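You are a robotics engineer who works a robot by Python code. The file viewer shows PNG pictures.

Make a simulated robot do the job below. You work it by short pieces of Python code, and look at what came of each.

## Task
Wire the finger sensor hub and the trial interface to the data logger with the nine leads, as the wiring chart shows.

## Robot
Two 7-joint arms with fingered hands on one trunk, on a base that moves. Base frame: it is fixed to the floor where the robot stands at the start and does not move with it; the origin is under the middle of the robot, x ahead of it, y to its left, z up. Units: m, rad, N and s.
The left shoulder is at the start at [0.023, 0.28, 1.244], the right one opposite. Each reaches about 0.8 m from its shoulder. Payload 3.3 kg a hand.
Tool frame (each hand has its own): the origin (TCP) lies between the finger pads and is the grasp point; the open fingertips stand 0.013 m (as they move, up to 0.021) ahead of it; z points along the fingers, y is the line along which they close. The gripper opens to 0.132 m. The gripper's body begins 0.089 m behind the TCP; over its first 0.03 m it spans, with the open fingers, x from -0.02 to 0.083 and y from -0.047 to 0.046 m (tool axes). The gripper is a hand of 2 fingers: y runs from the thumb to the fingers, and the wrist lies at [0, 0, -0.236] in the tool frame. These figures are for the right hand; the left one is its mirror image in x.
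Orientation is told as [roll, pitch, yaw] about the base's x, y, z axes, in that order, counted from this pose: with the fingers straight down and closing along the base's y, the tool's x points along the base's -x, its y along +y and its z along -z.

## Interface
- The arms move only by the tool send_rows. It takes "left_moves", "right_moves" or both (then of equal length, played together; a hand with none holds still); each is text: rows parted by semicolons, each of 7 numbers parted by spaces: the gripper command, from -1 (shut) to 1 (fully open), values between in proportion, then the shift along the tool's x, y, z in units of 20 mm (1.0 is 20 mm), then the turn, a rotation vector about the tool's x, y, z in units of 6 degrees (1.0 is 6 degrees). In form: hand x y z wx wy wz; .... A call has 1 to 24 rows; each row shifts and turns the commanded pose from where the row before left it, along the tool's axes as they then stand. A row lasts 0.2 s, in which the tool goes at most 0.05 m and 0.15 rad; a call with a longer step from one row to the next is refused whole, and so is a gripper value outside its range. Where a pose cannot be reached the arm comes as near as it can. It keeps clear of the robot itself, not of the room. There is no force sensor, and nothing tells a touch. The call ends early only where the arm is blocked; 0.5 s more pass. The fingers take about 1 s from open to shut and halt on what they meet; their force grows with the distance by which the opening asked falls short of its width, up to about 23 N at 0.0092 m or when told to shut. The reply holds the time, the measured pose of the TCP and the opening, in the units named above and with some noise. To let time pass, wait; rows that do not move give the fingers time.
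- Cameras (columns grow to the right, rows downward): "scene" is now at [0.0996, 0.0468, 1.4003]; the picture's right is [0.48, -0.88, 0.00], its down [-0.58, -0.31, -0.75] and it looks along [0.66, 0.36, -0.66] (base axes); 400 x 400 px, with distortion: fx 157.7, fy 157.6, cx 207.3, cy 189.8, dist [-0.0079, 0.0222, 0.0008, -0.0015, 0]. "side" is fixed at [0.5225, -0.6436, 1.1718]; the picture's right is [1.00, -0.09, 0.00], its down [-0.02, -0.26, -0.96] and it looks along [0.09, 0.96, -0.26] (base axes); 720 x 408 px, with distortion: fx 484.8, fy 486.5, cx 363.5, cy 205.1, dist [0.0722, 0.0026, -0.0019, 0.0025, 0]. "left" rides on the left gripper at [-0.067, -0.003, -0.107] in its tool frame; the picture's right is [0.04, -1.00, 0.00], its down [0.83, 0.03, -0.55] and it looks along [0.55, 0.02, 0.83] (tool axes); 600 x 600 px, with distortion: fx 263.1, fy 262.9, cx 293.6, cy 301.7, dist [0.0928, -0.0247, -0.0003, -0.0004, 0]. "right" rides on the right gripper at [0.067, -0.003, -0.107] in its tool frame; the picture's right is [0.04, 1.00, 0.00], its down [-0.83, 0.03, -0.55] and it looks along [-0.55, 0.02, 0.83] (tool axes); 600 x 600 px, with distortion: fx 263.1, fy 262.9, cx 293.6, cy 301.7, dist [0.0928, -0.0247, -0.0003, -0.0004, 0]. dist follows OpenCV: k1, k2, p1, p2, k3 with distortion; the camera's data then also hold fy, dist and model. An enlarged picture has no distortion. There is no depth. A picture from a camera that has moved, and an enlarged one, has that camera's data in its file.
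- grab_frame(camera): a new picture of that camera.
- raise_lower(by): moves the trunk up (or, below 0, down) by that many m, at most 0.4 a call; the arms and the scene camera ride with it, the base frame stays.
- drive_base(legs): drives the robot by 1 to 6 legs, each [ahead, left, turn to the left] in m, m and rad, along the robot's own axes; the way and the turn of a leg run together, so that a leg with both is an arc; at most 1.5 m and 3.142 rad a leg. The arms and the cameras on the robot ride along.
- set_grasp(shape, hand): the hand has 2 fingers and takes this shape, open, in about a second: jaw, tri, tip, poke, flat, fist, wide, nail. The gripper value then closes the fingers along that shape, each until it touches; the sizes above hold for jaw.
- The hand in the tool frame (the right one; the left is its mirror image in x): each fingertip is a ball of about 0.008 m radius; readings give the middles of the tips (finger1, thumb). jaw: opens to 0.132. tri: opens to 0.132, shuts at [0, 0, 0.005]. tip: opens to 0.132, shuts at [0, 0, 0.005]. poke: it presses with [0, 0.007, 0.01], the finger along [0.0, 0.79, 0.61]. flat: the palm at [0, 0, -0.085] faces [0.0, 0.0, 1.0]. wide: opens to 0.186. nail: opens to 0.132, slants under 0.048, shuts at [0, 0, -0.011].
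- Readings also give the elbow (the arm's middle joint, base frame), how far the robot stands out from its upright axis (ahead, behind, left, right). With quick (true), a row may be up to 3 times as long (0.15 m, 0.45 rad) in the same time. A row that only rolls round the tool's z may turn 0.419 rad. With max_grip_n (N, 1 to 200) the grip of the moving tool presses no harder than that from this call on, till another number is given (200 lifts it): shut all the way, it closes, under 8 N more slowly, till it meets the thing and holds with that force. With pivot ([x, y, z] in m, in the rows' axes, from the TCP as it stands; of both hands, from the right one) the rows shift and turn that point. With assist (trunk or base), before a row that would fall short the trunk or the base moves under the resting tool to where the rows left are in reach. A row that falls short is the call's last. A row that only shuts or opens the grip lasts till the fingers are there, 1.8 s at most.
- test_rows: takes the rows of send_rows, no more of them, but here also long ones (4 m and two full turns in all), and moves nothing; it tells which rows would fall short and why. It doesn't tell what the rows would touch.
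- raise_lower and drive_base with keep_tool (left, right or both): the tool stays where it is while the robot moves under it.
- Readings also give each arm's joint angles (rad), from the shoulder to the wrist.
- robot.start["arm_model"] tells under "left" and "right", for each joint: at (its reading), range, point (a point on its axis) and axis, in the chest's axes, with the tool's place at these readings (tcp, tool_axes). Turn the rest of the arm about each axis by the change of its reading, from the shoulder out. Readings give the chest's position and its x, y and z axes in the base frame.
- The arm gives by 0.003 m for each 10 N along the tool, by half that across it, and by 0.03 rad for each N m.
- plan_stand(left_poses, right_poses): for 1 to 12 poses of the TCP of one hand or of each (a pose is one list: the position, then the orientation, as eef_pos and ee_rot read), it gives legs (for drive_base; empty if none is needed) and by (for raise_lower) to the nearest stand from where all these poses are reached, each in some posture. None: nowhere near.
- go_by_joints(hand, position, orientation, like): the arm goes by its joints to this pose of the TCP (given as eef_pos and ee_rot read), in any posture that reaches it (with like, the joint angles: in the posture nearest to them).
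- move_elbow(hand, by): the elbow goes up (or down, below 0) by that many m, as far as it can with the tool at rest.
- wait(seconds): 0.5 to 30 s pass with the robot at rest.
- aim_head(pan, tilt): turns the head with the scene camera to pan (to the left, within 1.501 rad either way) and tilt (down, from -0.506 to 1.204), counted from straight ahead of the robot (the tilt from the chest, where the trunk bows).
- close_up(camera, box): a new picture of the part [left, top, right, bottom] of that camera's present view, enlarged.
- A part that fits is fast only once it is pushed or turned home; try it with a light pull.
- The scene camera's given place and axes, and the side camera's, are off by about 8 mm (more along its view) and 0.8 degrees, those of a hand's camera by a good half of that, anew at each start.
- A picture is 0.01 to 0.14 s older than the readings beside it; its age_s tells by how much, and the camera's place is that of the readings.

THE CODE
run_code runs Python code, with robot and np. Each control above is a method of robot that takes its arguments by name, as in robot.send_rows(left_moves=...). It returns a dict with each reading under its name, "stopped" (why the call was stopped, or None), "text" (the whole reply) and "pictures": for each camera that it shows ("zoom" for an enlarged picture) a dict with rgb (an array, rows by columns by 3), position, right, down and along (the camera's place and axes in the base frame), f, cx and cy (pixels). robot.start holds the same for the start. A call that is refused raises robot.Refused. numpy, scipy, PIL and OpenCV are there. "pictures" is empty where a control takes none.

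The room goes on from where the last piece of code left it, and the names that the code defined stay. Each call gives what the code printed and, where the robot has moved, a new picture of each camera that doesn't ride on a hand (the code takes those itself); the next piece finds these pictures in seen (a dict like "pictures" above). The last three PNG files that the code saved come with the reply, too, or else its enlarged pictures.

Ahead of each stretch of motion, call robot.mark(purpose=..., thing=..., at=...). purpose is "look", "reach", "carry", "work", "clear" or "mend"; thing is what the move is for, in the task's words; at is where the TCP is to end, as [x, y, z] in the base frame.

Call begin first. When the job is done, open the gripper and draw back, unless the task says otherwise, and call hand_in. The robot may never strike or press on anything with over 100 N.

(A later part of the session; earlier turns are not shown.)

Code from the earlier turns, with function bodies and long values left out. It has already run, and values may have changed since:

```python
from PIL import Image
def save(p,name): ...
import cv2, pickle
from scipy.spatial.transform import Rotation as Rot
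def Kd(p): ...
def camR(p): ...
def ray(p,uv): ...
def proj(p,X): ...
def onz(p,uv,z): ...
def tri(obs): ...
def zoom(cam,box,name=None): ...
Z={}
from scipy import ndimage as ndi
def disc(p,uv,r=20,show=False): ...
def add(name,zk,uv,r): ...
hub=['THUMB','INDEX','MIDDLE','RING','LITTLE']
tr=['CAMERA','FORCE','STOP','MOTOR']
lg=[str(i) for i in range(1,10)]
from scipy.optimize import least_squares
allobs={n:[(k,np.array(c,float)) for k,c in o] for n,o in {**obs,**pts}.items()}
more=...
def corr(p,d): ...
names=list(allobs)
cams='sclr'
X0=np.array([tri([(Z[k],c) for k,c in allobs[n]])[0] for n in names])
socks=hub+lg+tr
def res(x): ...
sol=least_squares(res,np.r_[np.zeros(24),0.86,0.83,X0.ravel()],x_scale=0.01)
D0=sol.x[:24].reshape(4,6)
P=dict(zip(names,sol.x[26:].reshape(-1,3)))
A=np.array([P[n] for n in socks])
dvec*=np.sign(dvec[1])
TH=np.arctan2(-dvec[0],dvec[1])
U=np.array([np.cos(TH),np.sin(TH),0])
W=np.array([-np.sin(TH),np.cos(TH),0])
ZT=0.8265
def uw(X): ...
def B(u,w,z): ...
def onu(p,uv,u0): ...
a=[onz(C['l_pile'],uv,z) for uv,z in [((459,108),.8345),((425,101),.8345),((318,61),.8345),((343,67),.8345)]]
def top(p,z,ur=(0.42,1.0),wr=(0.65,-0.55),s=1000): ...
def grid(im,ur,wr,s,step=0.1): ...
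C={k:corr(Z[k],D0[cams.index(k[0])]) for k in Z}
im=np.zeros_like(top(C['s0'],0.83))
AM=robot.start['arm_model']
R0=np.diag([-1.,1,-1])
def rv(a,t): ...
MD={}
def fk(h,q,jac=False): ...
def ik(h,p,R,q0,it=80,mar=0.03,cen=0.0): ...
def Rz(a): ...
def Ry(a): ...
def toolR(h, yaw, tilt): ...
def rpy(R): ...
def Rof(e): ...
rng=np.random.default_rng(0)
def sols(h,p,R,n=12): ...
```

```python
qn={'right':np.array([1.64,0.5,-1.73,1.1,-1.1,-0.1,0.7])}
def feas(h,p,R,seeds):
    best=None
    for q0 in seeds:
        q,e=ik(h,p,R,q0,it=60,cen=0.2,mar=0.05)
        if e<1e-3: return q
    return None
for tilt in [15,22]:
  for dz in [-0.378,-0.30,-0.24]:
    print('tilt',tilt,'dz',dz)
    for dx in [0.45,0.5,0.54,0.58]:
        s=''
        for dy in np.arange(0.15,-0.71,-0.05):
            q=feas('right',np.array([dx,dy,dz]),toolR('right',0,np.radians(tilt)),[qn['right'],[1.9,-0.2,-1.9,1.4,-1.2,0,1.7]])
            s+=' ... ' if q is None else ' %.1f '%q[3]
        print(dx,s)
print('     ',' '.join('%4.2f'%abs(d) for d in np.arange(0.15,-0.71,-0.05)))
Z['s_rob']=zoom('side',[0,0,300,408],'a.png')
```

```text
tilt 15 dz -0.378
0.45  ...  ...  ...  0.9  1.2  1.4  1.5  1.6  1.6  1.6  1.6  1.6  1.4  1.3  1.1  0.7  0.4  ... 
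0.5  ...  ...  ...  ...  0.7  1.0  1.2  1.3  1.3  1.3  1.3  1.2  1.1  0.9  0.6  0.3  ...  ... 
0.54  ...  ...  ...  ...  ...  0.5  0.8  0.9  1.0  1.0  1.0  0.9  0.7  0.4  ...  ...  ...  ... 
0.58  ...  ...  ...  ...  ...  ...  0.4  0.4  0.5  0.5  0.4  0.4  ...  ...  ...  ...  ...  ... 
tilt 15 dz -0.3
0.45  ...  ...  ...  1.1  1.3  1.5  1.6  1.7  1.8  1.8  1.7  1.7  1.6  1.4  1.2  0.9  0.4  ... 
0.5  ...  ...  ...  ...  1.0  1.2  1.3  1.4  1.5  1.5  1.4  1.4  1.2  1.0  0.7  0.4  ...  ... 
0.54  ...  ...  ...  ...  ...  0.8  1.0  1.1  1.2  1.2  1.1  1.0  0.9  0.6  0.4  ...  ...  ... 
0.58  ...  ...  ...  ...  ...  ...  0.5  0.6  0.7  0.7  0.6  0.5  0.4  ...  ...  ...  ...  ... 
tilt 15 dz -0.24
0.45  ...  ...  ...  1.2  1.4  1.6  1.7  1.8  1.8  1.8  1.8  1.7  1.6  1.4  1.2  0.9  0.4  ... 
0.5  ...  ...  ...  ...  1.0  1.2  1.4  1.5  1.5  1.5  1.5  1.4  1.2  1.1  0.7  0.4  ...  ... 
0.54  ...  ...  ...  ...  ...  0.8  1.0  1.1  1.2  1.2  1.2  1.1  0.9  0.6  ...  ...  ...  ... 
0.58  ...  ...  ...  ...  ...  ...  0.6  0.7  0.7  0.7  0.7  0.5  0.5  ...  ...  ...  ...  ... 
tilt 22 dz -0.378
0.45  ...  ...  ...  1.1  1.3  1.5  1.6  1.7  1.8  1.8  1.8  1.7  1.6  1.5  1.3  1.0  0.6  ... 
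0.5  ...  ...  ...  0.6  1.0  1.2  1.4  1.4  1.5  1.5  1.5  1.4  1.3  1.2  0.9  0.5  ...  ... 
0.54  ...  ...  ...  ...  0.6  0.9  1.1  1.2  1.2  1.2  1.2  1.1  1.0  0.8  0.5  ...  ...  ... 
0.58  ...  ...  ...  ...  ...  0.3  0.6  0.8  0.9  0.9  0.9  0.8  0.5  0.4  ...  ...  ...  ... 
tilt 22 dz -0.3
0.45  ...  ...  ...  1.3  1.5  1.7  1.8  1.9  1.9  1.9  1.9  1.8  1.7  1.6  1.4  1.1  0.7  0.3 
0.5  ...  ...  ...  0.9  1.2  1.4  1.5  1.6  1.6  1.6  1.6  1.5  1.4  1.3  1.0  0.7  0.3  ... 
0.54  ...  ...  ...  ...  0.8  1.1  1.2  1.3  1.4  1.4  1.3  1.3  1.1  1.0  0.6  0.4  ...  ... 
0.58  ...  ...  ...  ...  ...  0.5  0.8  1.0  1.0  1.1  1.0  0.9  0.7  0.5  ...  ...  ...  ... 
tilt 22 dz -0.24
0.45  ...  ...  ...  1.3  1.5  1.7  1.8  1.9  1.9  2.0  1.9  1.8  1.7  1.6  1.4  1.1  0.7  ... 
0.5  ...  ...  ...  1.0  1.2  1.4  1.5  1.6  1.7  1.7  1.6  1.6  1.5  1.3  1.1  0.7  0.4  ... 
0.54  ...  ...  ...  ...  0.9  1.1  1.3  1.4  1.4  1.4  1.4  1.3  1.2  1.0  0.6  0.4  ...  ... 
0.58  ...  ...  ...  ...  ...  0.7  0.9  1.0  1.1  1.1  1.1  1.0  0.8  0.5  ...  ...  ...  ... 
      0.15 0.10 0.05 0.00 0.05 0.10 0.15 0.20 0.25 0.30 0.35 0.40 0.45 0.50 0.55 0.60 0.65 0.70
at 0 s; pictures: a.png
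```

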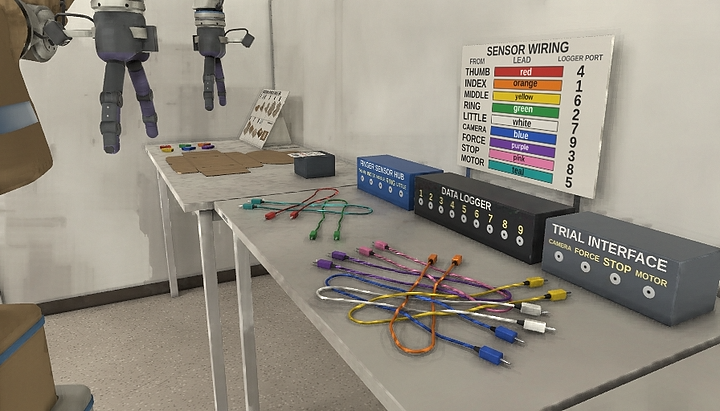

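```python
for uv in [(280,15),(280,55),(280,66),(280,93),(285,133)]:
    print(uv,[onz(C['r0'],uv,z)[[0,2]].round(3).tolist() for z in (0.2,0.4,0.55,0.7,0.8)])
for uv in [(210,25),(355,30),(215,110),(365,115)]:
    print(uv,[onz(C['r0'],uv,z).round(3).tolist() for z in (0.2,0.4,0.7)])
def ony(p,uv,y):
    o,v=ray(p,uv); return o+v*(y-o[1])/v[1]
for uv in [(45,320),(40,307),(55,390),(92,400),(50,165),(30,100)]:
    print(uv,[ony(C['s0'],uv,y).round(3).tolist() for y in (0,0.08,0.12)])
for uv in [(345,175),(375,200),(415,230),(430,265),(452,272)]:
    print('L',uv,[ony(C['l0'],uv,y).round(3).tolist() for y in (0.08,0.12,0.2)])
e=rpy(toolR('right',TH,np.radians(20)))
print(robot.plan_stand(right_poses=[list(B(0.89,w,0.8665))+list(e) for w in (-0.39,-0.05)])['text'])
```

```text
(280, 15) [[0.003, 0.2], [0.046, 0.4], [0.078, 0.55], [0.11, 0.7], [0.131, 0.8]]
(280, 55) [[0.074, 0.2], [0.103, 0.4], [0.124, 0.55], [0.145, 0.7], [0.159, 0.8]]
(280, 66) [[0.096, 0.2], [0.12, 0.4], [0.138, 0.55], [0.156, 0.7], [0.168, 0.8]]
(280, 93) [[0.151, 0.2], [0.164, 0.4], [0.174, 0.55], [0.183, 0.7], [0.19, 0.8]]
(285, 133) [[0.244, 0.2], [0.238, 0.4], [0.234, 0.55], [0.229, 0.7], [0.227, 0.8]]
(210, 25) [[0.03, -0.203, 0.2], [0.067, -0.159, 0.4], [0.123, -0.094, 0.7]]
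(355, 30) [[0.021, 0.171, 0.2], [0.06, 0.14, 0.4], [0.119, 0.093, 0.7]]
(215, 110) [[0.2, -0.215, 0.2], [0.203, -0.169, 0.4], [0.208, -0.099, 0.7]]
(365, 115) [[0.191, 0.234, 0.2], [0.196, 0.19, 0.4], [0.203, 0.124, 0.7]]
(45, 320) [[0.141, 0.0, 0.855], [0.094, 0.08, 0.815], [0.071, 0.12, 0.795]]
(40, 307) [[0.138, 0.0, 0.874], [0.091, 0.08, 0.836], [0.067, 0.12, 0.818]]
(55, 390) [[0.138, 0.0, 0.748], [0.091, 0.08, 0.694], [0.067, 0.12, 0.668]]
(92, 400) [[0.183, 0.0, 0.727], [0.142, 0.08, 0.671], [0.121, 0.12, 0.643]]
(50, 165) [[0.181, 0.0, 1.065], [0.139, 0.08, 1.051], [0.118, 0.12, 1.044]]
(30, 100) [[0.173, 0.0, 1.143], [0.13, 0.08, 1.139], [0.109, 0.12, 1.137]]
L (345, 175) [[0.053, 0.08, -0.909], [0.089, 0.12, -0.673], [0.161, 0.2, -0.201]]
L (375, 200) [[0.074, 0.08, -0.058], [0.107, 0.12, 0.084], [0.174, 0.2, 0.367]]
L (415, 230) [[0.091, 0.08, 0.414], [0.123, 0.12, 0.503], [0.186, 0.2, 0.682]]
L (430, 265) [[0.04, 0.08, 0.552], [0.077, 0.12, 0.626], [0.152, 0.2, 0.774]]
L (452, 272) [[0.07, 0.08, 0.652], [0.104, 0.12, 0.715], [0.172, 0.2, 0.841]]
legs: [[0.3, 0.225, 0.0], [0.0, 0.0, 0.524]]
by: -0.1
at 0 s; pictures: scene, side
```

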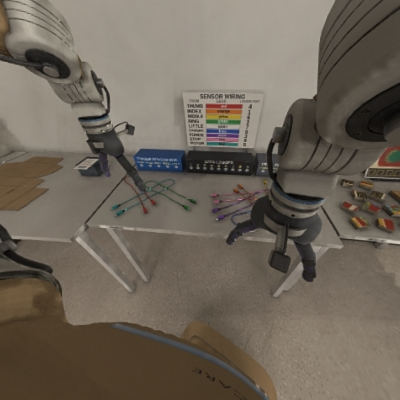

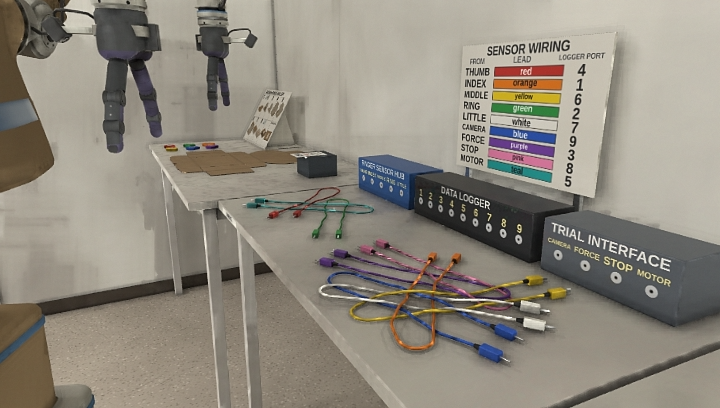

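```python
for uv in [(240,238),(478,152),(505,117)]: print('leg',uw(onz(C['r0'],uv,0)))
for uv in [(275,296),(147,281),(131,291)]: print('leg c',uw(onz(C['c0'],uv,0)))
for uv in [(172,350),(192,342)]: print('leg top',uw(onu(C['r0'],uv,0.50)))
Z['l_base']=zoom('left',[320,130,600,410],'a.png')
Z['r_base']=zoom('right',[160,0,420,260],'b.png')
Z['s_leg']=zoom('side',[170,180,330,408],'c.png')
```

```text
leg [ 0.5315 -0.4425  0.    ]
leg [0.5437 0.5664 0.    ]
leg [0.4621 0.6486 0.    ]
leg c [ 0.5242 -0.4447  0.    ]
leg c [0.5247 0.563  0.    ]
leg c [ 0.4456  0.6589 -0.    ]
leg top [ 0.5    -0.4481  0.7702]
leg top [ 0.5    -0.403   0.7624]
at 0 s; pictures: a.png, b.png, c.png
```

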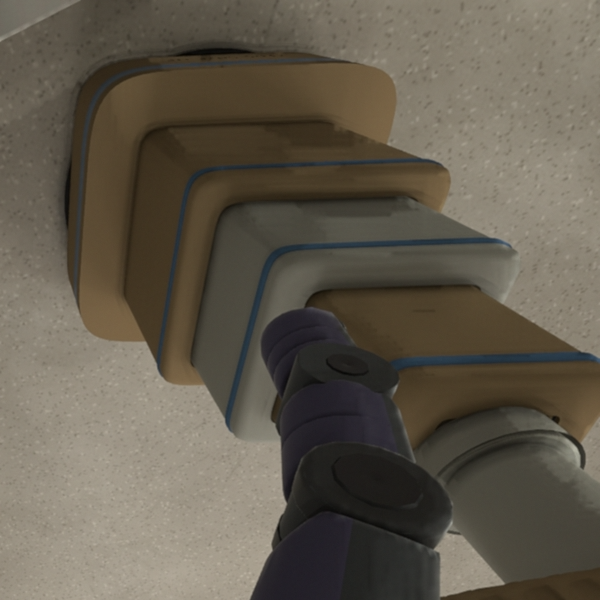

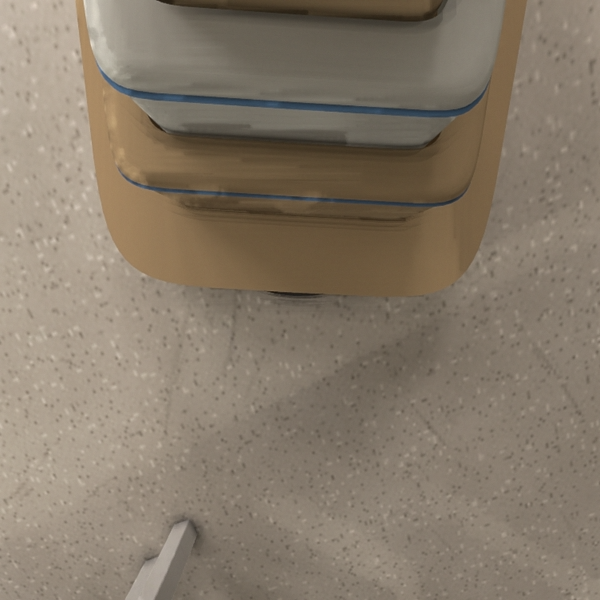

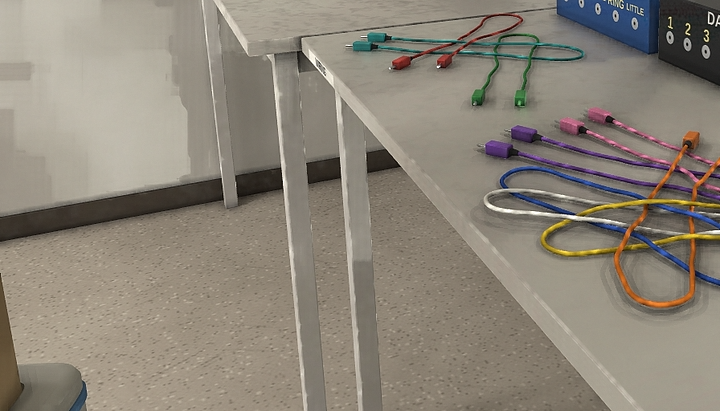

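```python
import time
TILT=np.radians(20)
plug0={'G1':(0.612,0.171,-120),'G2':(0.659,0.146,-118),'R1':(0.574,0.360,-145),'R2':(0.630,0.340,-135),'T1':(0.549,0.474,147),'T2':(0.582,0.516,143),
'Y1':(0.845,-0.24,-6),'Y2':(0.84,-0.29,-10),'W1':(0.765,-0.312,-42),'W2':(0.735,-0.352,-45),'B1':(0.68,-0.346,-74),'B2':(0.627,-0.376,-68),
'O1':(0.797,-0.093,36),'O2':(0.758,-0.069,40),'K1':(0.707,0.043,103),'K2':(0.663,0.028,106),'P1':(0.608,0.030,122),'P2':(0.565,0.0,124)}
SW={n:float(P[n]@W) for n in socks}; UF=0.9054; ZS=0.8665
def mir(q): 
    return np.array(q)*SG
# mirror signs between the arms
SG=np.array([1,1,-1,1,1,1,1.])
best=None
import itertools
qr=np.array([1.5,0.4,-1.6,1.3,-1.0,-0.3,0.7]); pr,Rr=fk('right',qr); M=np.diag([1,-1,1.])
for sg in itertools.product([1,-1],repeat=5):
    s=np.array([1,1,sg[0],1,sg[1],sg[2],sg[3]]); 
    for off in [0,np.pi,-np.pi]:
        q=qr*s; q[6]+=off; pl,Rl=fk('left',q)
        e=np.linalg.norm(pl-M@pr)+np.linalg.norm(Rl@np.array([-1,0,0])-M@Rr@np.array([1,0,0]))+np.linalg.norm(Rl[:,2]-M@Rr[:,2])
        if best is None or e<best[0]: best=(e,s,off)
print(best)
```

```text
(np.float64(0.009833458097925733), array([1, 1, 1, 1, 1, 1, 1]), 0)
at 0 s; pictures: none, as the robot has not moved
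```

```python
def chest(stand,zc):
    u,w,hd=stand; Rc=Rz(TH+np.radians(hd))@Ry(0.0175)
    return B(u,w,zc)+Rc@np.array([0.0095,0.003,0]),Rc
def margin(h,q):
    r=MD[h]['rng']; return min((q-r[:,0]).min(),(r[:,1]-q).min())
SEEDS=[np.array(s) for s in ([1.64,0.5,-1.73,1.1,-1.1,-0.1,0.7],[1.9,-0.1,-1.9,1.4,-1.2,0,1.6],[1.0,1.2,-1.4,2.0,-0.9,-0.4,0.4])]
def solve(h,stand,zc,p,yawdeg,tilt=None):
    c,Rc=chest(stand,zc); R=toolR(h,TH+np.radians(yawdeg),TILT if tilt is None else tilt)
    dy=np.radians(yawdeg-stand[2])*(1 if h=='left' else -1)
    for s in SEEDS:
        q0=s.copy(); q0[6]=np.clip(q0[6]+dy,-2.8,2.8)
        q,e=ik(h,Rc.T@(p-c),Rc.T@R,q0,it=60,cen=0.25,mar=0.04)
        if e<1e-3: return q
def report(h,stand,zc,picks,ins):
    print(h,stand,zc)
    for n in picks:
        u,w,y=plug0[n]; q=solve(h,stand,zc,B(u,w,0.84),y); print('  ',n,None if q is None else (q.round(2),round(margin(h,q),2)))
    for n in ins:
        q=solve(h,stand,zc,B(UF-0.015,SW[n],ZS+0.005),0); print('  ',n,None if q is None else (q.round(2),round(margin(h,q),2)))
t=time.time()
report('left',(0.355,0.0,0),1.144,['G1','G2','R1','R2'],['RING','2','THUMB','4'])
report('right',(0.355,0.27,38),1.144,['Y1','Y2','W1','W2','O1','O2','T1','T2'],['6','7','1','5','MIDDLE','LITTLE','INDEX'])
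report('right',(0.355,0.08,12),1.144,['B1','B2','K1','K2','P1','P2'],['MOTOR','3','8','9','CAMERA'])
print(time.time()-t)
```

```text
left (0.355, 0.0, 0) 1.144
   G1 (array([ 1.7 ,  0.73, -1.81,  2.26, -1.1 ,  0.16, -0.56]), np.float64(0.26))
   G2 (array([ 1.71,  0.61, -1.82,  2.03, -1.08,  0.22, -0.61]), np.float64(0.39))
   R1 (array([ 1.89,  1.22, -2.02,  2.18, -1.39,  0.34, -1.6 ]), np.float64(0.08))
   R2 (array([ 1.86,  1.08, -2.01,  1.98, -1.3 ,  0.39, -1.47]), np.float64(0.16))
   RING (array([ 1.77,  0.71, -1.84,  1.41, -1.18, -0.06,  0.7 ]), np.float64(0.29))
   2 (array([ 1.8 ,  0.2 , -1.92,  1.32, -1.18, -0.03,  1.14]), np.float64(0.29))
   THUMB (array([ 1.7 ,  0.89, -1.76,  0.95, -1.18,  0.09,  0.1 ]), np.float64(0.28))
   4 (array([ 1.78, -0.08, -1.91,  1.05, -1.21,  0.02,  1.16]), np.float64(0.26))
right (0.355, 0.27, 38) 1.144
   Y1 (array([ 1.09,  2.32, -1.69,  1.85, -0.68,  0.07,  0.37]), np.float64(0.24))
   Y2 (array([ 1.15,  2.32, -1.73,  1.67, -0.71,  0.15,  0.29]), np.float64(0.24))
   W1 (array([ 0.89,  2.43, -1.85,  1.9 , -0.48, -0.02,  0.94]), np.float64(0.13))
   W2 (array([ 0.9 ,  2.46, -1.97,  1.79, -0.4 ,  0.07,  0.88]), np.float64(0.1))
   O1 (array([ 1.05,  2.38, -1.65,  2.27, -0.63,  0.04, -0.08]), np.float64(0.19))
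   O2 (array([ 0.91,  2.44, -1.71,  2.42, -0.46, -0.02, -0.14]), np.float64(0.09))
   T1 (array([ 1.69,  0.01, -1.77,  1.8 , -1.01,  0.1 , -0.09]), np.float64(0.41))
   T2 (array([ 1.68, -0.03, -1.78,  1.55, -1.02,  0.18, -0.2 ]), np.float64(0.37))
   6 (array([ 0.41,  2.03, -0.74,  2.31, -0.94, -0.21,  1.17]), np.float64(0.21))
   7 (array([ 0.67,  2.08, -1.02,  2.24, -0.9 , -0.16,  0.97]), np.float64(0.27))
   1 (array([ 2.07,  0.89, -2.16,  2.19, -1.35, -0.2 ,  1.9 ]), np.float64(0.11))
   5 (array([ 0.41,  1.76, -0.46,  2.34, -1.33, -0.25,  1.35]), np.float64(0.13))
   MIDDLE (array([ 1.91,  0.2 , -2.09,  1.44, -1.27,  0.04,  1.87]), np.float64(0.19))
   LITTLE (array([ 2.  ,  0.56, -2.13,  1.93, -1.28, -0.1 ,  1.97]), np.float64(0.18))
   INDEX (array([ 1.83, -0.  , -2.07,  1.06, -1.3 ,  0.11,  1.72]), np.float64(0.16))
right (0.355, 0.08, 12) 1.144
   B1 None
   B2 None
   K1 (array([ 1.68,  0.54, -1.77,  2.03, -1.05,  0.04, -0.1 ]), np.float64(0.42))
   K2 (array([ 1.68,  0.58, -1.77,  2.22, -1.06, -0.02, -0.02]), np.float64(0.29))
   P1 (array([ 1.69,  0.5 , -1.79,  2.33, -1.04, -0.01, -0.12]), np.float64(0.19))
   P2 None
   MOTOR (array([ 1.73,  1.32, -1.68,  1.46, -1.27, -0.09,  0.33]), np.float64(0.2))
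   3 (array([ 1.79, -0.15, -1.96,  1.  , -1.25,  0.06,  1.38]), np.float64(0.21))
   8 (array([ 1.89,  0.58, -1.98,  1.73, -1.21, -0.13,  1.33]), np.float64(0.25))
   9 (array([ 1.88,  0.72, -1.96,  1.77, -1.23, -0.15,  1.24]), np.float64(0.24))
   CAMERA (array([ 1.86,  1.01, -1.89,  1.78, -1.25, -0.17,  0.96]), np.float64(0.21))
2.1192877292633057
at 0 s; pictures: none, as the robot has not moved
```

```python
st=robot.start; LOG=[]
def upd(r):
    global st
    if 'left_eef_pos' in r: st=r; LOG.append({k:v for k,v in r.items() if k not in('pictures','text')})
    if r.get('stopped'): print('STOPPED:',r['stopped'])
    return r
def pose(h,s=None):
    s=s or st; return np.array(s[h+'_eef_pos'],float),Rof(s[h+'_ee_rot'])
def stand_now():
    x,y,hd=st['robot x, y, heading']; X=np.array([x,y,0]); return X@U,X@W,np.degrees(hd-TH)
def leg_to(u,w,hd):
    x,y,h0=st['robot x, y, heading']; d=Rz(-h0)@(B(u,w,0)-np.array([x,y,0])); t=TH+np.radians(hd)-h0
    if abs(t)<1e-4: return [float(d[0]),float(d[1]),0.0]
    V=np.array([[np.sin(t)/t,-(1-np.cos(t))/t],[(1-np.cos(t))/t,np.sin(t)/t]]); a=np.linalg.solve(V,d[:2])
    return [float(a[0]),float(a[1]),float(t)]
def L3(p): return [round(float(x),4) for x in p]
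def show(h=None):
    print('t',st['clock'],'stand',np.round(stand_now(),3),'chest',st['chest position'])
    for k in ([h] if h else ['left','right']):
        p,R=pose(k); print(' ',k,'uw',uw(p),'rpy',st[k+'_ee_rot'],'grip',st[k+'_grip_width'],'q',st[k+'_joint angles'],'tips',st[k+'_fingertips'])
robot.mark(purpose='reach',thing='green lead',at=L3(B(0.665,0.444,1.01)))
r=upd(robot.raise_lower(by=-0.1)); print(r['text'])
r=upd(robot.drive_base(legs=[leg_to(0.35,0.0,0)])); print(r['text']); show()
```

```text
clock: 1.8
left_eef_pos: [0.3087, 0.4439, 1.0128]
left_ee_rot: [-0.003, 0.0, 0.0]
left_grip_width: 0.132
left_shape: jaw
left_fingertips: [[0.0004, 0.0736, 0.0049], [-0.0008, -0.0753, 0.0058]]
left_joint angles: [-0.094, 2.522, 0.028, 2.021, -0.901, 0.738, -2.339]
left_elbow: [0.0892, 0.449, 1.3741]
right_eef_pos: [0.283, 0.0179, 0.9951]
right_ee_rot: [-0.002, 0.001, -0.001]
right_grip_width: 0.1319
right_shape: jaw
right_fingertips: [[-0.0006, 0.074, 0.0047], [0.0003, -0.0738, 0.0043]]
right_joint angles: [2.183, -0.206, -1.532, 1.595, -1.463, 0.553, 1.845]
right_elbow: [0.2643, -0.1938, 1.2951]
trunk travel left (down, up): [-0.425, 0.336]
robot x, y, heading: [-0.0024, -0.0038, -0.002]
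stands out: [0.4, 0.28, 0.528, 0.34]
chest position: [0.0125, 0.0022, 1.1445]
chest axes: [[0.999, -0.0001, -0.0446], [0.0, 1.0, -0.002], [0.0446, 0.002, 0.999]]
head pan, tilt: [0.496, 0.719]
clock: 4.9
left_eef_pos: [0.4432, 0.6679, 1.0127]
left_ee_rot: [0.0, 0.003, 0.396]
left_grip_width: 0.132
left_shape: jaw
left_fingertips: [[0.0004, 0.0736, 0.0049], [-0.0008, -0.0753, 0.0058]]
left_joint angles: [-0.093, 2.52, 0.028, 2.025, -0.901, 0.737, -2.335]
left_elbow: [0.2412, 0.5881, 1.3765]
right_eef_pos: [0.5835, 0.2642, 0.9932]
right_ee_rot: [-0.002, 0.001, 0.396]
right_grip_width: 0.1319
right_shape: jaw
right_fingertips: [[-0.0006, 0.074, 0.0047], [0.0003, -0.0738, 0.0043]]
right_joint angles: [2.183, -0.206, -1.531, 1.599, -1.463, 0.553, 1.847]
right_elbow: [0.645, 0.0678, 1.2945]
trunk travel left (down, up): [-0.426, 0.335]
robot x, y, heading: [0.3279, 0.1452, 0.395]
stands out: [0.399, 0.299, 0.527, 0.34]
chest position: [0.3388, 0.1457, 1.1432]
chest axes: [[0.9223, 0.384, -0.0442], [-0.3845, 0.9231, -0.0019], [0.0401, 0.0188, 0.999]]
head pan, tilt: [0.496, 0.719]
t 4.9 stand [0.358 0.011 0.519] chest [0.3388, 0.1457, 1.1432]
  left uw [0.662  0.4519 1.0127] rpy [0.0, 0.003, 0.396] grip 0.132 q [-0.093, 2.52, 0.028, 2.025, -0.901, 0.737, -2.335] tips [[0.0004, 0.0736, 0.0049], [-0.0008, -0.0753, 0.0058]]
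  right uw [0.64   0.0251 0.9932] rpy [-0.002, 0.001, 0.396] grip 0.1319 q [2.183, -0.206, -1.531, 1.599, -1.463, 0.553, 1.847] tips [[-0.0006, 0.074, 0.0047], [0.0003, -0.0738, 0.0043]]
at 5 s; pictures: scene, side
```

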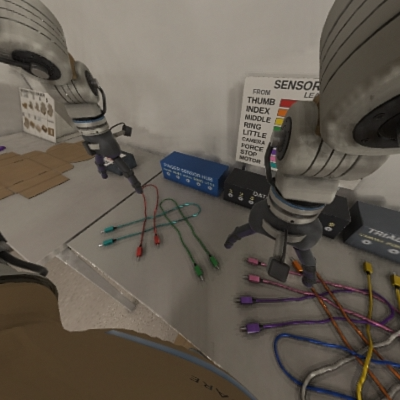

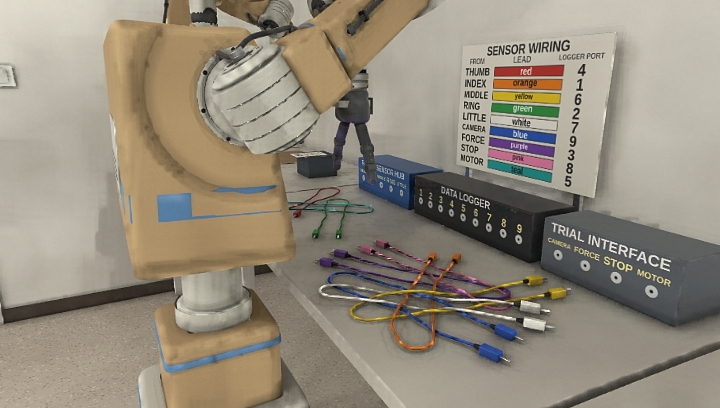

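```python
def grab(cam,name=None):
    r=robot.grab_frame(camera=cam); p=r['pictures'][cam]
    if name: save(p,name)
    return p
Z['r1']=grab('right','a.png'); Z['l1']=grab('left','b.png')
for k in ['r1','l1']: print({a:b for a,b in Z[k].items() if a!='rgb'})
r=robot.grab_frame(camera='right'); print(r.keys(), r['text']); print({a:b for a,b in r['pictures']['right'].items() if a!='rgb'})
r=robot.grab_frame(camera='right'); print({a:b for a,b in r['pictures']['right'].items() if a!='rgb'})
Z['c1_L']=zoom('scene',[90,150,250,310],'c.png')
```

```text
{'position': array([0.5209, 0.235 , 1.1021]), 'right': array([-0.4218,  0.9067, -0.0014]), 'down': array([0.7559, 0.3526, 0.5516]), 'along': array([ 0.5006,  0.2317, -0.8341]), 'f': 263.1, 'cx': 293.6, 'cy': 301.7, 'fy': 262.9, 'dist': array([ 0.0928, -0.0247, -0.0003, -0.0004,  0.    ]), 'model': 'radial', 'age_s': 0.099}
{'position': array([0.505 , 0.6919, 1.1189]), 'right': array([ 0.3459, -0.9383,  0.0018]), 'down': array([-0.782 , -0.2871,  0.5533]), 'along': array([-0.5186, -0.1928, -0.833 ]), 'f': 263.1, 'cx': 293.6, 'cy': 301.7, 'fy': 262.9, 'dist': array([ 0.0928, -0.0247, -0.0003, -0.0004,  0.    ]), 'model': 'radial', 'age_s': 0.111}
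dict_keys(['stopped', 'text', 'taken', 'pictures']) taken
{'position': array([0.5209, 0.235 , 1.1021]), 'right': array([-0.4218,  0.9067, -0.0014]), 'down': array([0.7559, 0.3526, 0.5516]), 'along': array([ 0.5006,  0.2317, -0.8341]), 'f': 263.1, 'cx': 293.6, 'cy': 301.7, 'fy': 262.9, 'dist': array([ 0.0928, -0.0247, -0.0003, -0.0004,  0.    ]), 'model': 'radial', 'age_s': 0.099}
{'position': array([0.5209, 0.235 , 1.1021]), 'right': array([-0.4218,  0.9067, -0.0014]), 'down': array([0.7559, 0.3526, 0.5516]), 'along': array([ 0.5006,  0.2317, -0.8341]), 'f': 263.1, 'cx': 293.6, 'cy': 301.7, 'fy': 262.9, 'dist': array([ 0.0928, -0.0247, -0.0003, -0.0004,  0.    ]), 'model': 'radial', 'age_s': 0.099}
at 5 s; pictures: a.png, b.png, c.png
```

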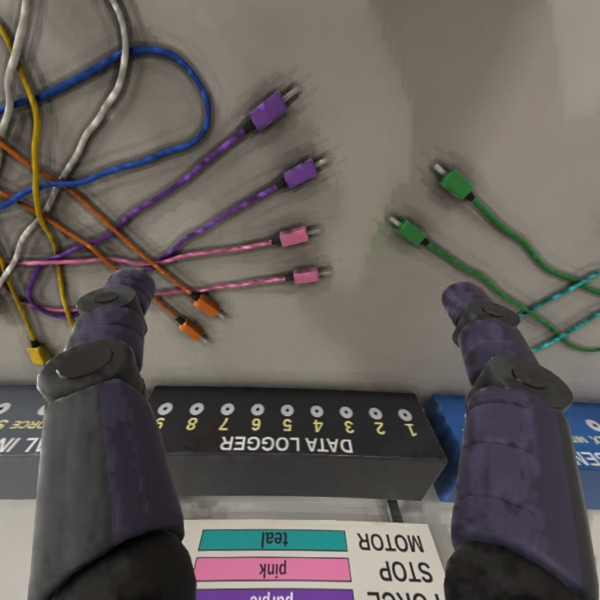

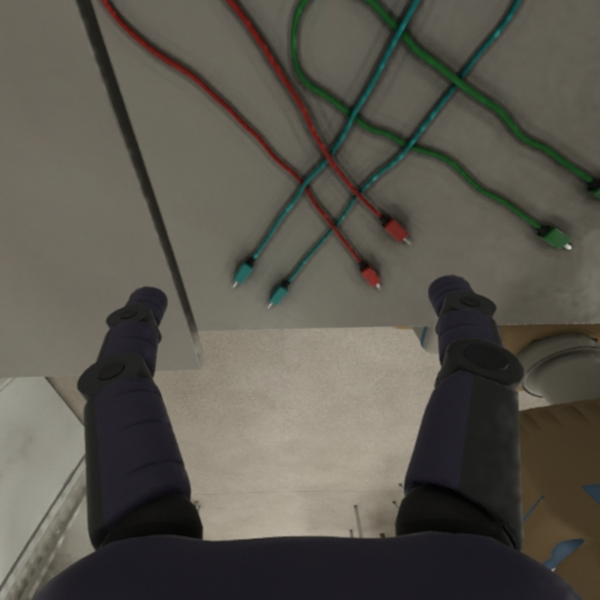

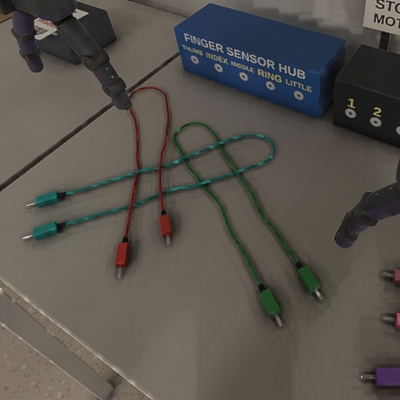

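```python
Z['r1_log']=zoom('right',[150,300,430,500],'a.png')
Z['r1_g']=zoom('right',[375,150,485,260],'b.png')
Z['r1_p']=zoom('right',[235,75,345,195],'c.png')
```

```text
at 5 s; pictures: a.png, b.png, c.png
```

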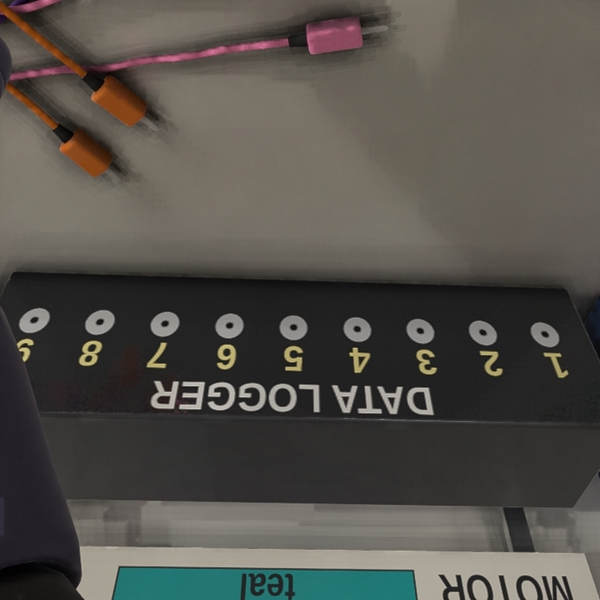

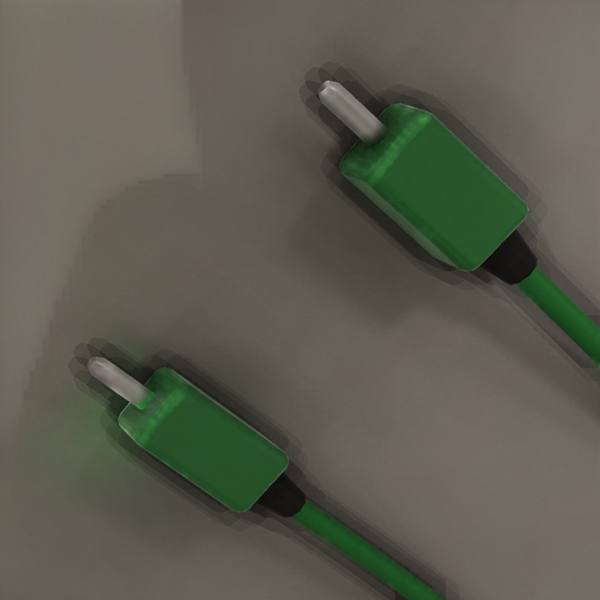

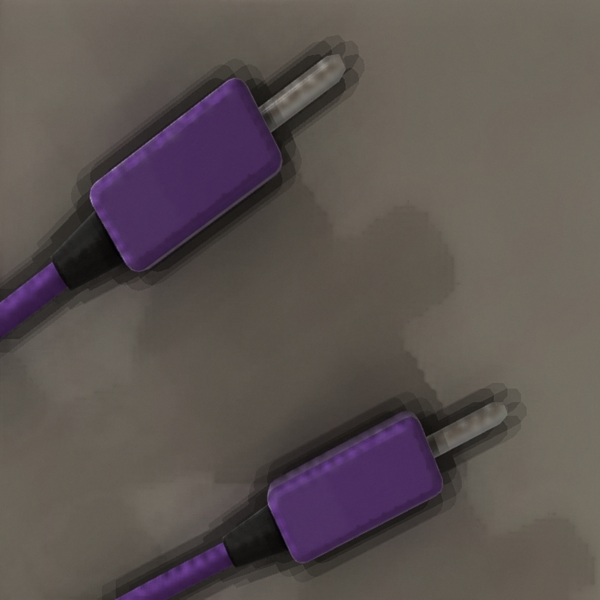

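```python
HUE={'R':(0,.45),'O':(24,.5),'Y':(50,.5),'G':(128,.35),'T':(178,.35),'B':(222,.42),'P':(275,.33),'K':(330,.28)}
def member(rgb,c):
    f=rgb.astype('f4')/255; hsv=cv2.cvtColor(cv2.GaussianBlur(f,(0,0),0.7),cv2.COLOR_RGB2HSV)
    if c=='W': return None
    h0,s0=HUE[c]; dh=np.abs((hsv[...,0]-h0+180)%360-180)
    tol={'R':14,'O':12,'Y':12,'G':35,'T':25,'B':20,'P':22,'K':25}[c]
    return (dh<tol)&(hsv[...,1]>s0)&(hsv[...,2]>0.13)
DIM=dict(L=0.030,Wd=0.016,H=0.016,r=0.0025,pin=0.014,pr=0.002)
SGN=np.array(list(itertools.product([-1,1],repeat=3)),float)
def rays(p,uv):
    K,d=Kd(p); n=cv2.undistortPoints(np.asarray(uv,float).reshape(-1,1,2),K,d)[:,0]
    v=np.c_[n,np.ones(len(n))]; return v/np.linalg.norm(v,axis=1)[:,None]   # camera frame
def sil_dist(vc,cc,Rc,dim):
    # signed distance (m) of camera-frame rays from the rounded box's silhouette
    D=np.linalg.norm(cc); a=cc/D; e1=np.cross([0,1.,0],a); e1/=np.linalg.norm(e1); e2=np.cross(a,e1); Rv=np.array([e1,e2,a])
    hb=np.array([dim['L'],dim['Wd'],dim['H']])/2-dim['r']
    Q=(cc+(SGN*hb)@Rc.T)@Rv.T; q=Q[:,:2]/Q[:,2:]
    idx=cv2.convexHull((q*1000).astype('f4'),returnPoints=False)[:,0]
    A_=q[idx];B_=np.roll(A_,-1,0); zA=Q[idx,2]; zB=np.roll(zA,-1)
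    v=vc@Rv.T; x=v[:,:2]/v[:,2:]
    E=B_-A_; t=np.clip(((x[:,None]-A_)*E).sum(2)/np.maximum((E*E).sum(1),1e-14),0,1)
    dv=x[:,None]-(A_+t[...,None]*E); dist=np.linalg.norm(dv,axis=2); j=dist.argmin(1); ii=np.arange(len(x))
    cr=E[:,0]*(x[:,None,1]-A_[:,1])-E[:,1]*(x[:,None,0]-A_[:,0]); inside=(cr>=0).all(1)|(cr<=0).all(1)
    z=zA[j]+t[ii,j]*(zB[j]-zA[j])
    return np.where(inside,-1,1)*dist[ii,j]*z-dim['r']
_sph=np.array([[np.cos(a)*np.cos(b),np.sin(a)*np.cos(b),np.sin(b)] for b in np.linspace(-1.45,1.45,13) for a in np.linspace(0,2*np.pi,24,endpoint=False)])
def outline(p,c,R,dim=None):
    dim=dim or DIM; hb=np.array([dim['L'],dim['Wd'],dim['H']])/2-dim['r']
    X=((SGN*hb)[:,None]+_sph*dim['r']).reshape(-1,3)@R.T+c
    return cv2.convexHull(proj(p,X).astype('f4'))[:,0]
def pin_outline(p,c,R,dim=None):
    dim=dim or DIM; a=np.linspace(0,2*np.pi,24,endpoint=False)
    X=np.vstack([np.c_[np.full(24,x),rr*np.cos(a),rr*np.sin(a)] for x,rr in ((dim['L']/2,dim['pr']),(dim['L']/2+dim['pin']-0.001,dim['pr']),(dim['L']/2+dim['pin'],dim['pr']*.5))])@R.T+c
    return cv2.convexHull(proj(p,X).astype('f4'))[:,0]
def resample(poly,n):
    pl=np.vstack([poly,poly[:1]]).astype(float); s=np.r_[0,np.cumsum(np.linalg.norm(np.diff(pl,axis=0),axis=1))]
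    t=np.linspace(0,s[-1],n,endpoint=False); f=lambda t:np.c_[np.interp(t%s[-1],s,pl[:,0]),np.interp(t%s[-1],s,pl[:,1])]
    x=f(t); d=f(t+1.5)-f(t-1.5); d/=np.linalg.norm(d,axis=1)[:,None]; nn=np.c_[d[:,1],-d[:,0]]
    if ((x-x.mean(0))*nn).sum()<0: nn=-nn
    return x,nn
def edges(p,col,c,R,rng_m,n=120):
    # search along the outline normals for the plug's colour edge
    x,nn=resample(outline(p,c,R),n); sc=p['f']/((c-p['position'])@camR(p)[:,2]); rp=max(rng_m*sc,4)
    ts=np.arange(-rp-3,rp+3.01,0.5); XY=(x[:,None]+ts[None,:,None]*nn[:,None]).astype('f4')
    im=cv2.GaussianBlur(p['rgb'].astype('f4'),(0,0),0.7)
    prof=cv2.remap(im,XY[...,0],XY[...,1],cv2.INTER_LINEAR,borderMode=cv2.BORDER_REPLICATE)
    H_,W_=im.shape[:2]; okim=(x[:,0]>3)&(x[:,0]<W_-4)&(x[:,1]>3)&(x[:,1]<H_-4)
    g=np.linalg.norm(np.gradient(prof,axis=1),axis=2); out=[]
    if col!='W':
        m=cv2.remap(member(p['rgb'],col).astype('f4'),XY[...,0],XY[...,1],cv2.INTER_LINEAR)
    else:
        gi=im.min(2); msk=np.zeros(gi.shape,'u1'); cv2.fillConvexPoly(msk,outline(p,c,R).astype('i4'),1)
        lev=np.percentile(gi[msk>0],40) if msk.sum() else 200
        m=cv2.remap(((gi>lev*0.72)&(im.max(2)-gi<45)).astype('f4'),XY[...,0],XY[...,1],cv2.INTER_LINEAR)
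    cs=np.cumsum(m-0.5,axis=1)
    for i in range(n):
        j=cs[i].argmax()
        if not okim[i] or j<6 or j>len(ts)-8 or cs[i,j]<2: continue
        lo,hi=max(j-4,1),min(j+7,len(ts)-1); k=lo+g[i,lo:hi].argmax()
        w=g[i,max(k-2,0):k+3]; t=(w*ts[max(k-2,0):k+3]).sum()/max(w.sum(),1e-6)
        out.append(x[i]+t*nn[i])
    return np.array(out).reshape(-1,2)
def flatR(yaw): return Rz(TH+yaw)
def fit_flat(p,col,u,w,yawdeg,z,rngs=(0.008,0.005,0.002,0.001)):
    x=np.array([u,w,np.radians(yawdeg)]); Rc=camR(p)
    for rg in rngs:
        E=edges(p,col,B(x[0],x[1],z),flatR(x[2]),rg); v=rays(p,E)
        f=lambda x:sil_dist(v,(B(x[0],x[1],z)-p['position'])@Rc,Rc.T@flatR(x[2]),DIM)
        s=least_squares(f,x,loss='cauchy',f_scale=max(rg/6,0.00015),x_scale=[.001,.001,.05]); x=s.x
    return x[0],x[1],np.degrees(x[2]),E,np.median(np.abs(s.fun))
def draw(p,c,R,E=None,im=None):
    im=p['rgb'].copy() if im is None else im
    for o in (outline(p,c,R),pin_outline(p,c,R)): cv2.polylines(im,[(o*16).astype('i4')],True,(255,255,0),1,cv2.LINE_AA,4)
    if E is not None:
        for e in E: cv2.circle(im,tuple((e*16).astype(int)),20,(255,0,0),-1,cv2.LINE_AA,4)
    return im
CAL={k:D0[i].copy() for i,k in enumerate(cams)}
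def cc(k): return corr(Z[k],CAL[k[0]])
ims={}
FE=[]
for k,ns in [('r1_g',['G1','G2']),('r1_p',['P1','P2']),('s_pile1',['P1','P2','K1','K2'])]:
    p=cc(k); im=p['rgb'].copy()
    for n in ns:
        u,w,y,E,e=fit_flat(p,n[0],*plug0[n],0.8343); print(k,n,round(u,4),round(w,4),round(y,1),len(E),e); draw(p,B(u,w,0.8343),flatR(np.radians(y)),E,im); FE.append((k,n,E,(u,w,y)))
    ims[k]=im
for nm,k in zip('abc',ims): Image.fromarray(ims[k]).save(nm+'.png')
```

```text
r1_g G1 0.6086 0.1675 -110.9 40 0.0002537389754654414
r1_g G2 0.6521 0.1419 -129.2 37 0.00024245946230465071
r1_p P1 0.6076 0.0325 118.5 51 8.669518077850319e-05
r1_p P2 0.5642 0.0035 115.2 37 0.0002543541046651052
s_pile1 P1 0.6046 0.0226 118.0 51 7.852222530957149e-05
s_pile1 P2 0.564 0.0069 87.8 53 0.0003460121403871868
s_pile1 K1 0.7043 0.037 92.8 59 0.0002986682192568854
s_pile1 K2 0.6611 0.0222 98.5 58 0.00023653944486723617
at 5 s; pictures: a.png, b.png, c.png
```

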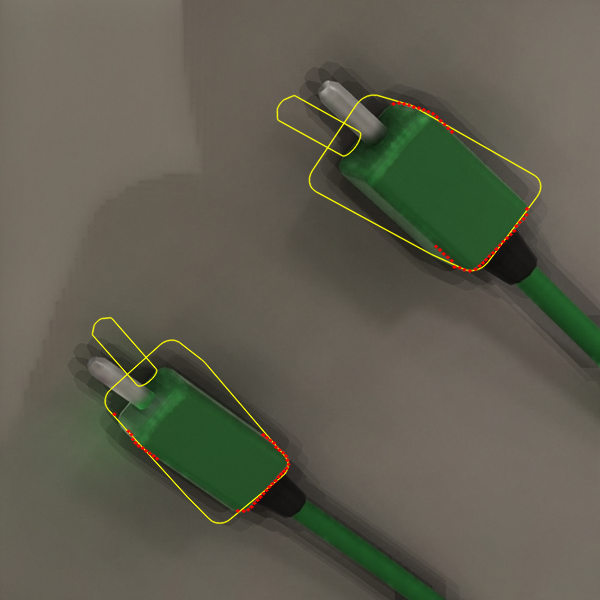

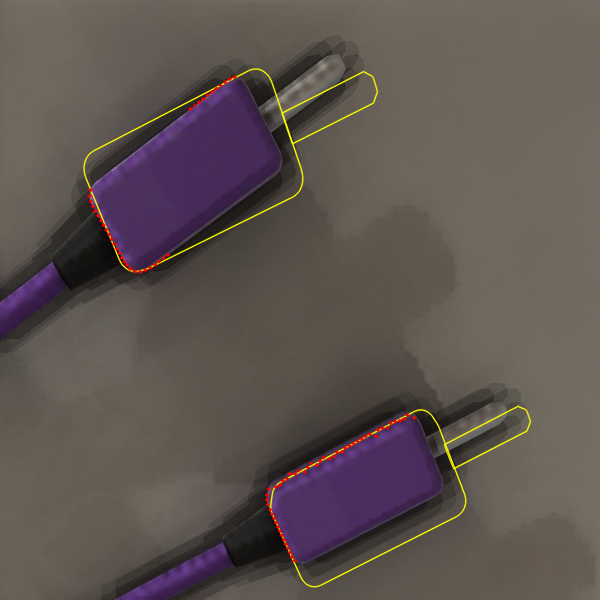

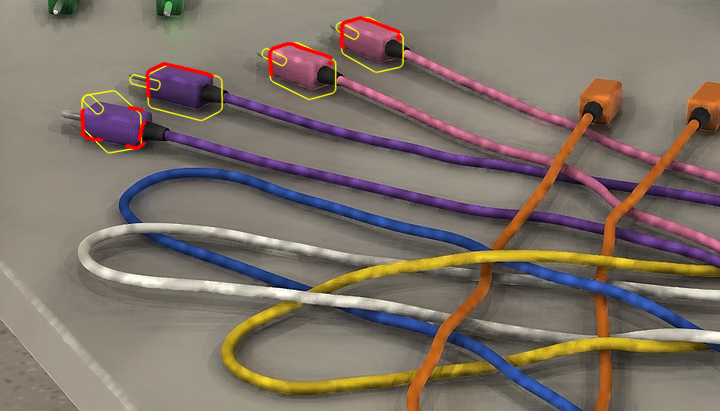

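```python
DIM.update(L=0.027,Wd=0.014,H=0.012,r=0.002)
plug0.update({'W1':(0.762,-0.311,-42),'W2':(0.73,-0.35,-45)})
VL=[('r1_g',['G1','G2']),('r1_p',['P1','P2']),('s_pile1',['P1','P2','K1','K2','O1','O2']),('s_pile2',['B1','B2','Y1','Y2']),('l_pile',['R1','R2','T1','T2'])]
for it in range(3):
    FE=[]
    for k,ns in VL:
        p=cc(k)
        for n in ns:
            u,w,y,E,e=fit_flat(p,n[0],*plug0[n],0.8343,rngs=(0.008,0.006,0.003,0.002)); FE.append((k,n,E,(u,w,y)))
    pre=[(cc(k),rays(cc(k),E)) for k,n,E,x in FE]
    def f(x):
        d=dict(DIM,L=x[0],Wd=x[1],H=x[2],r=x[3]); out=[]
        for i,(p,v) in enumerate(pre):
            a=x[4+3*i:7+3*i]; Rc=camR(p); out.append(sil_dist(v,(B(a[0],a[1],0.8343)-p['position'])@Rc,Rc.T@flatR(a[2]),d))
        return np.concatenate(out)
    x0=np.r_[DIM['L'],DIM['Wd'],DIM['H'],DIM['r'],np.ravel([(a[0],a[1],np.radians(a[2])) for *_,a in FE])]
    s=least_squares(f,x0,loss='cauchy',f_scale=0.0003,x_scale=np.r_[[.001]*4,[.001,.001,.05]*len(FE)],max_nfev=25)
    DIM.update(L=s.x[0],Wd=s.x[1],H=s.x[2],r=s.x[3]); print(s.x[:4],np.median(np.abs(s.fun)))
ims={}
for i,(k,n,E,_) in enumerate(FE):
    a=s.x[4+3*i:7+3*i]; print(k,n,a[:2],round(np.degrees(a[2]),1),len(E))
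    ims[k]=draw(cc(k),B(a[0],a[1],0.8343),flatR(a[2]),E,ims.get(k))
for nm,k in zip('abc',['r1_g','r1_p','s_pile2']): Image.fromarray(ims[k]).save(nm+'.png')
```

```text
[0.0277 0.0128 0.0127 0.0023] 9.138647066175322e-05
[0.0277 0.0128 0.0127 0.0023] 9.89164081099986e-05
[0.0277 0.0128 0.0127 0.0023] 0.00010045997831445376
r1_g G1 [0.6092 0.1695] -121.2 116
r1_g G2 [0.6535 0.1438] -118.9 120
r1_p P1 [0.6062 0.0303] 118.4 120
r1_p P2 [0.5647 0.0021] 124.0 120
s_pile1 P1 [0.606  0.0305] 119.1 102
s_pile1 P2 [0.5648 0.0026] 124.6 104
s_pile1 K1 [0.7069 0.043 ] 103.1 101
s_pile1 K2 [0.663  0.0276] 108.0 102
s_pile1 O1 [ 0.7924 -0.0949] 35.6 56
s_pile1 O2 [ 0.753  -0.0711] 40.9 111
s_pile2 B1 [ 0.6809 -0.3451] -75.3 113
s_pile2 B2 [ 0.6286 -0.3747] -72.1 113
s_pile2 Y1 [ 0.8441 -0.237 ] -9.7 104
s_pile2 Y2 [ 0.8376 -0.2896] -9.2 104
l_pile R1 [0.5711 0.3598] -142.3 120
l_pile R2 [0.6268 0.3407] -129.8 120
l_pile T1 [0.5471 0.4733] 142.7 120
l_pile T2 [0.5797 0.5143] 141.6 120
at 5 s; pictures: a.png, b.png, c.png
```

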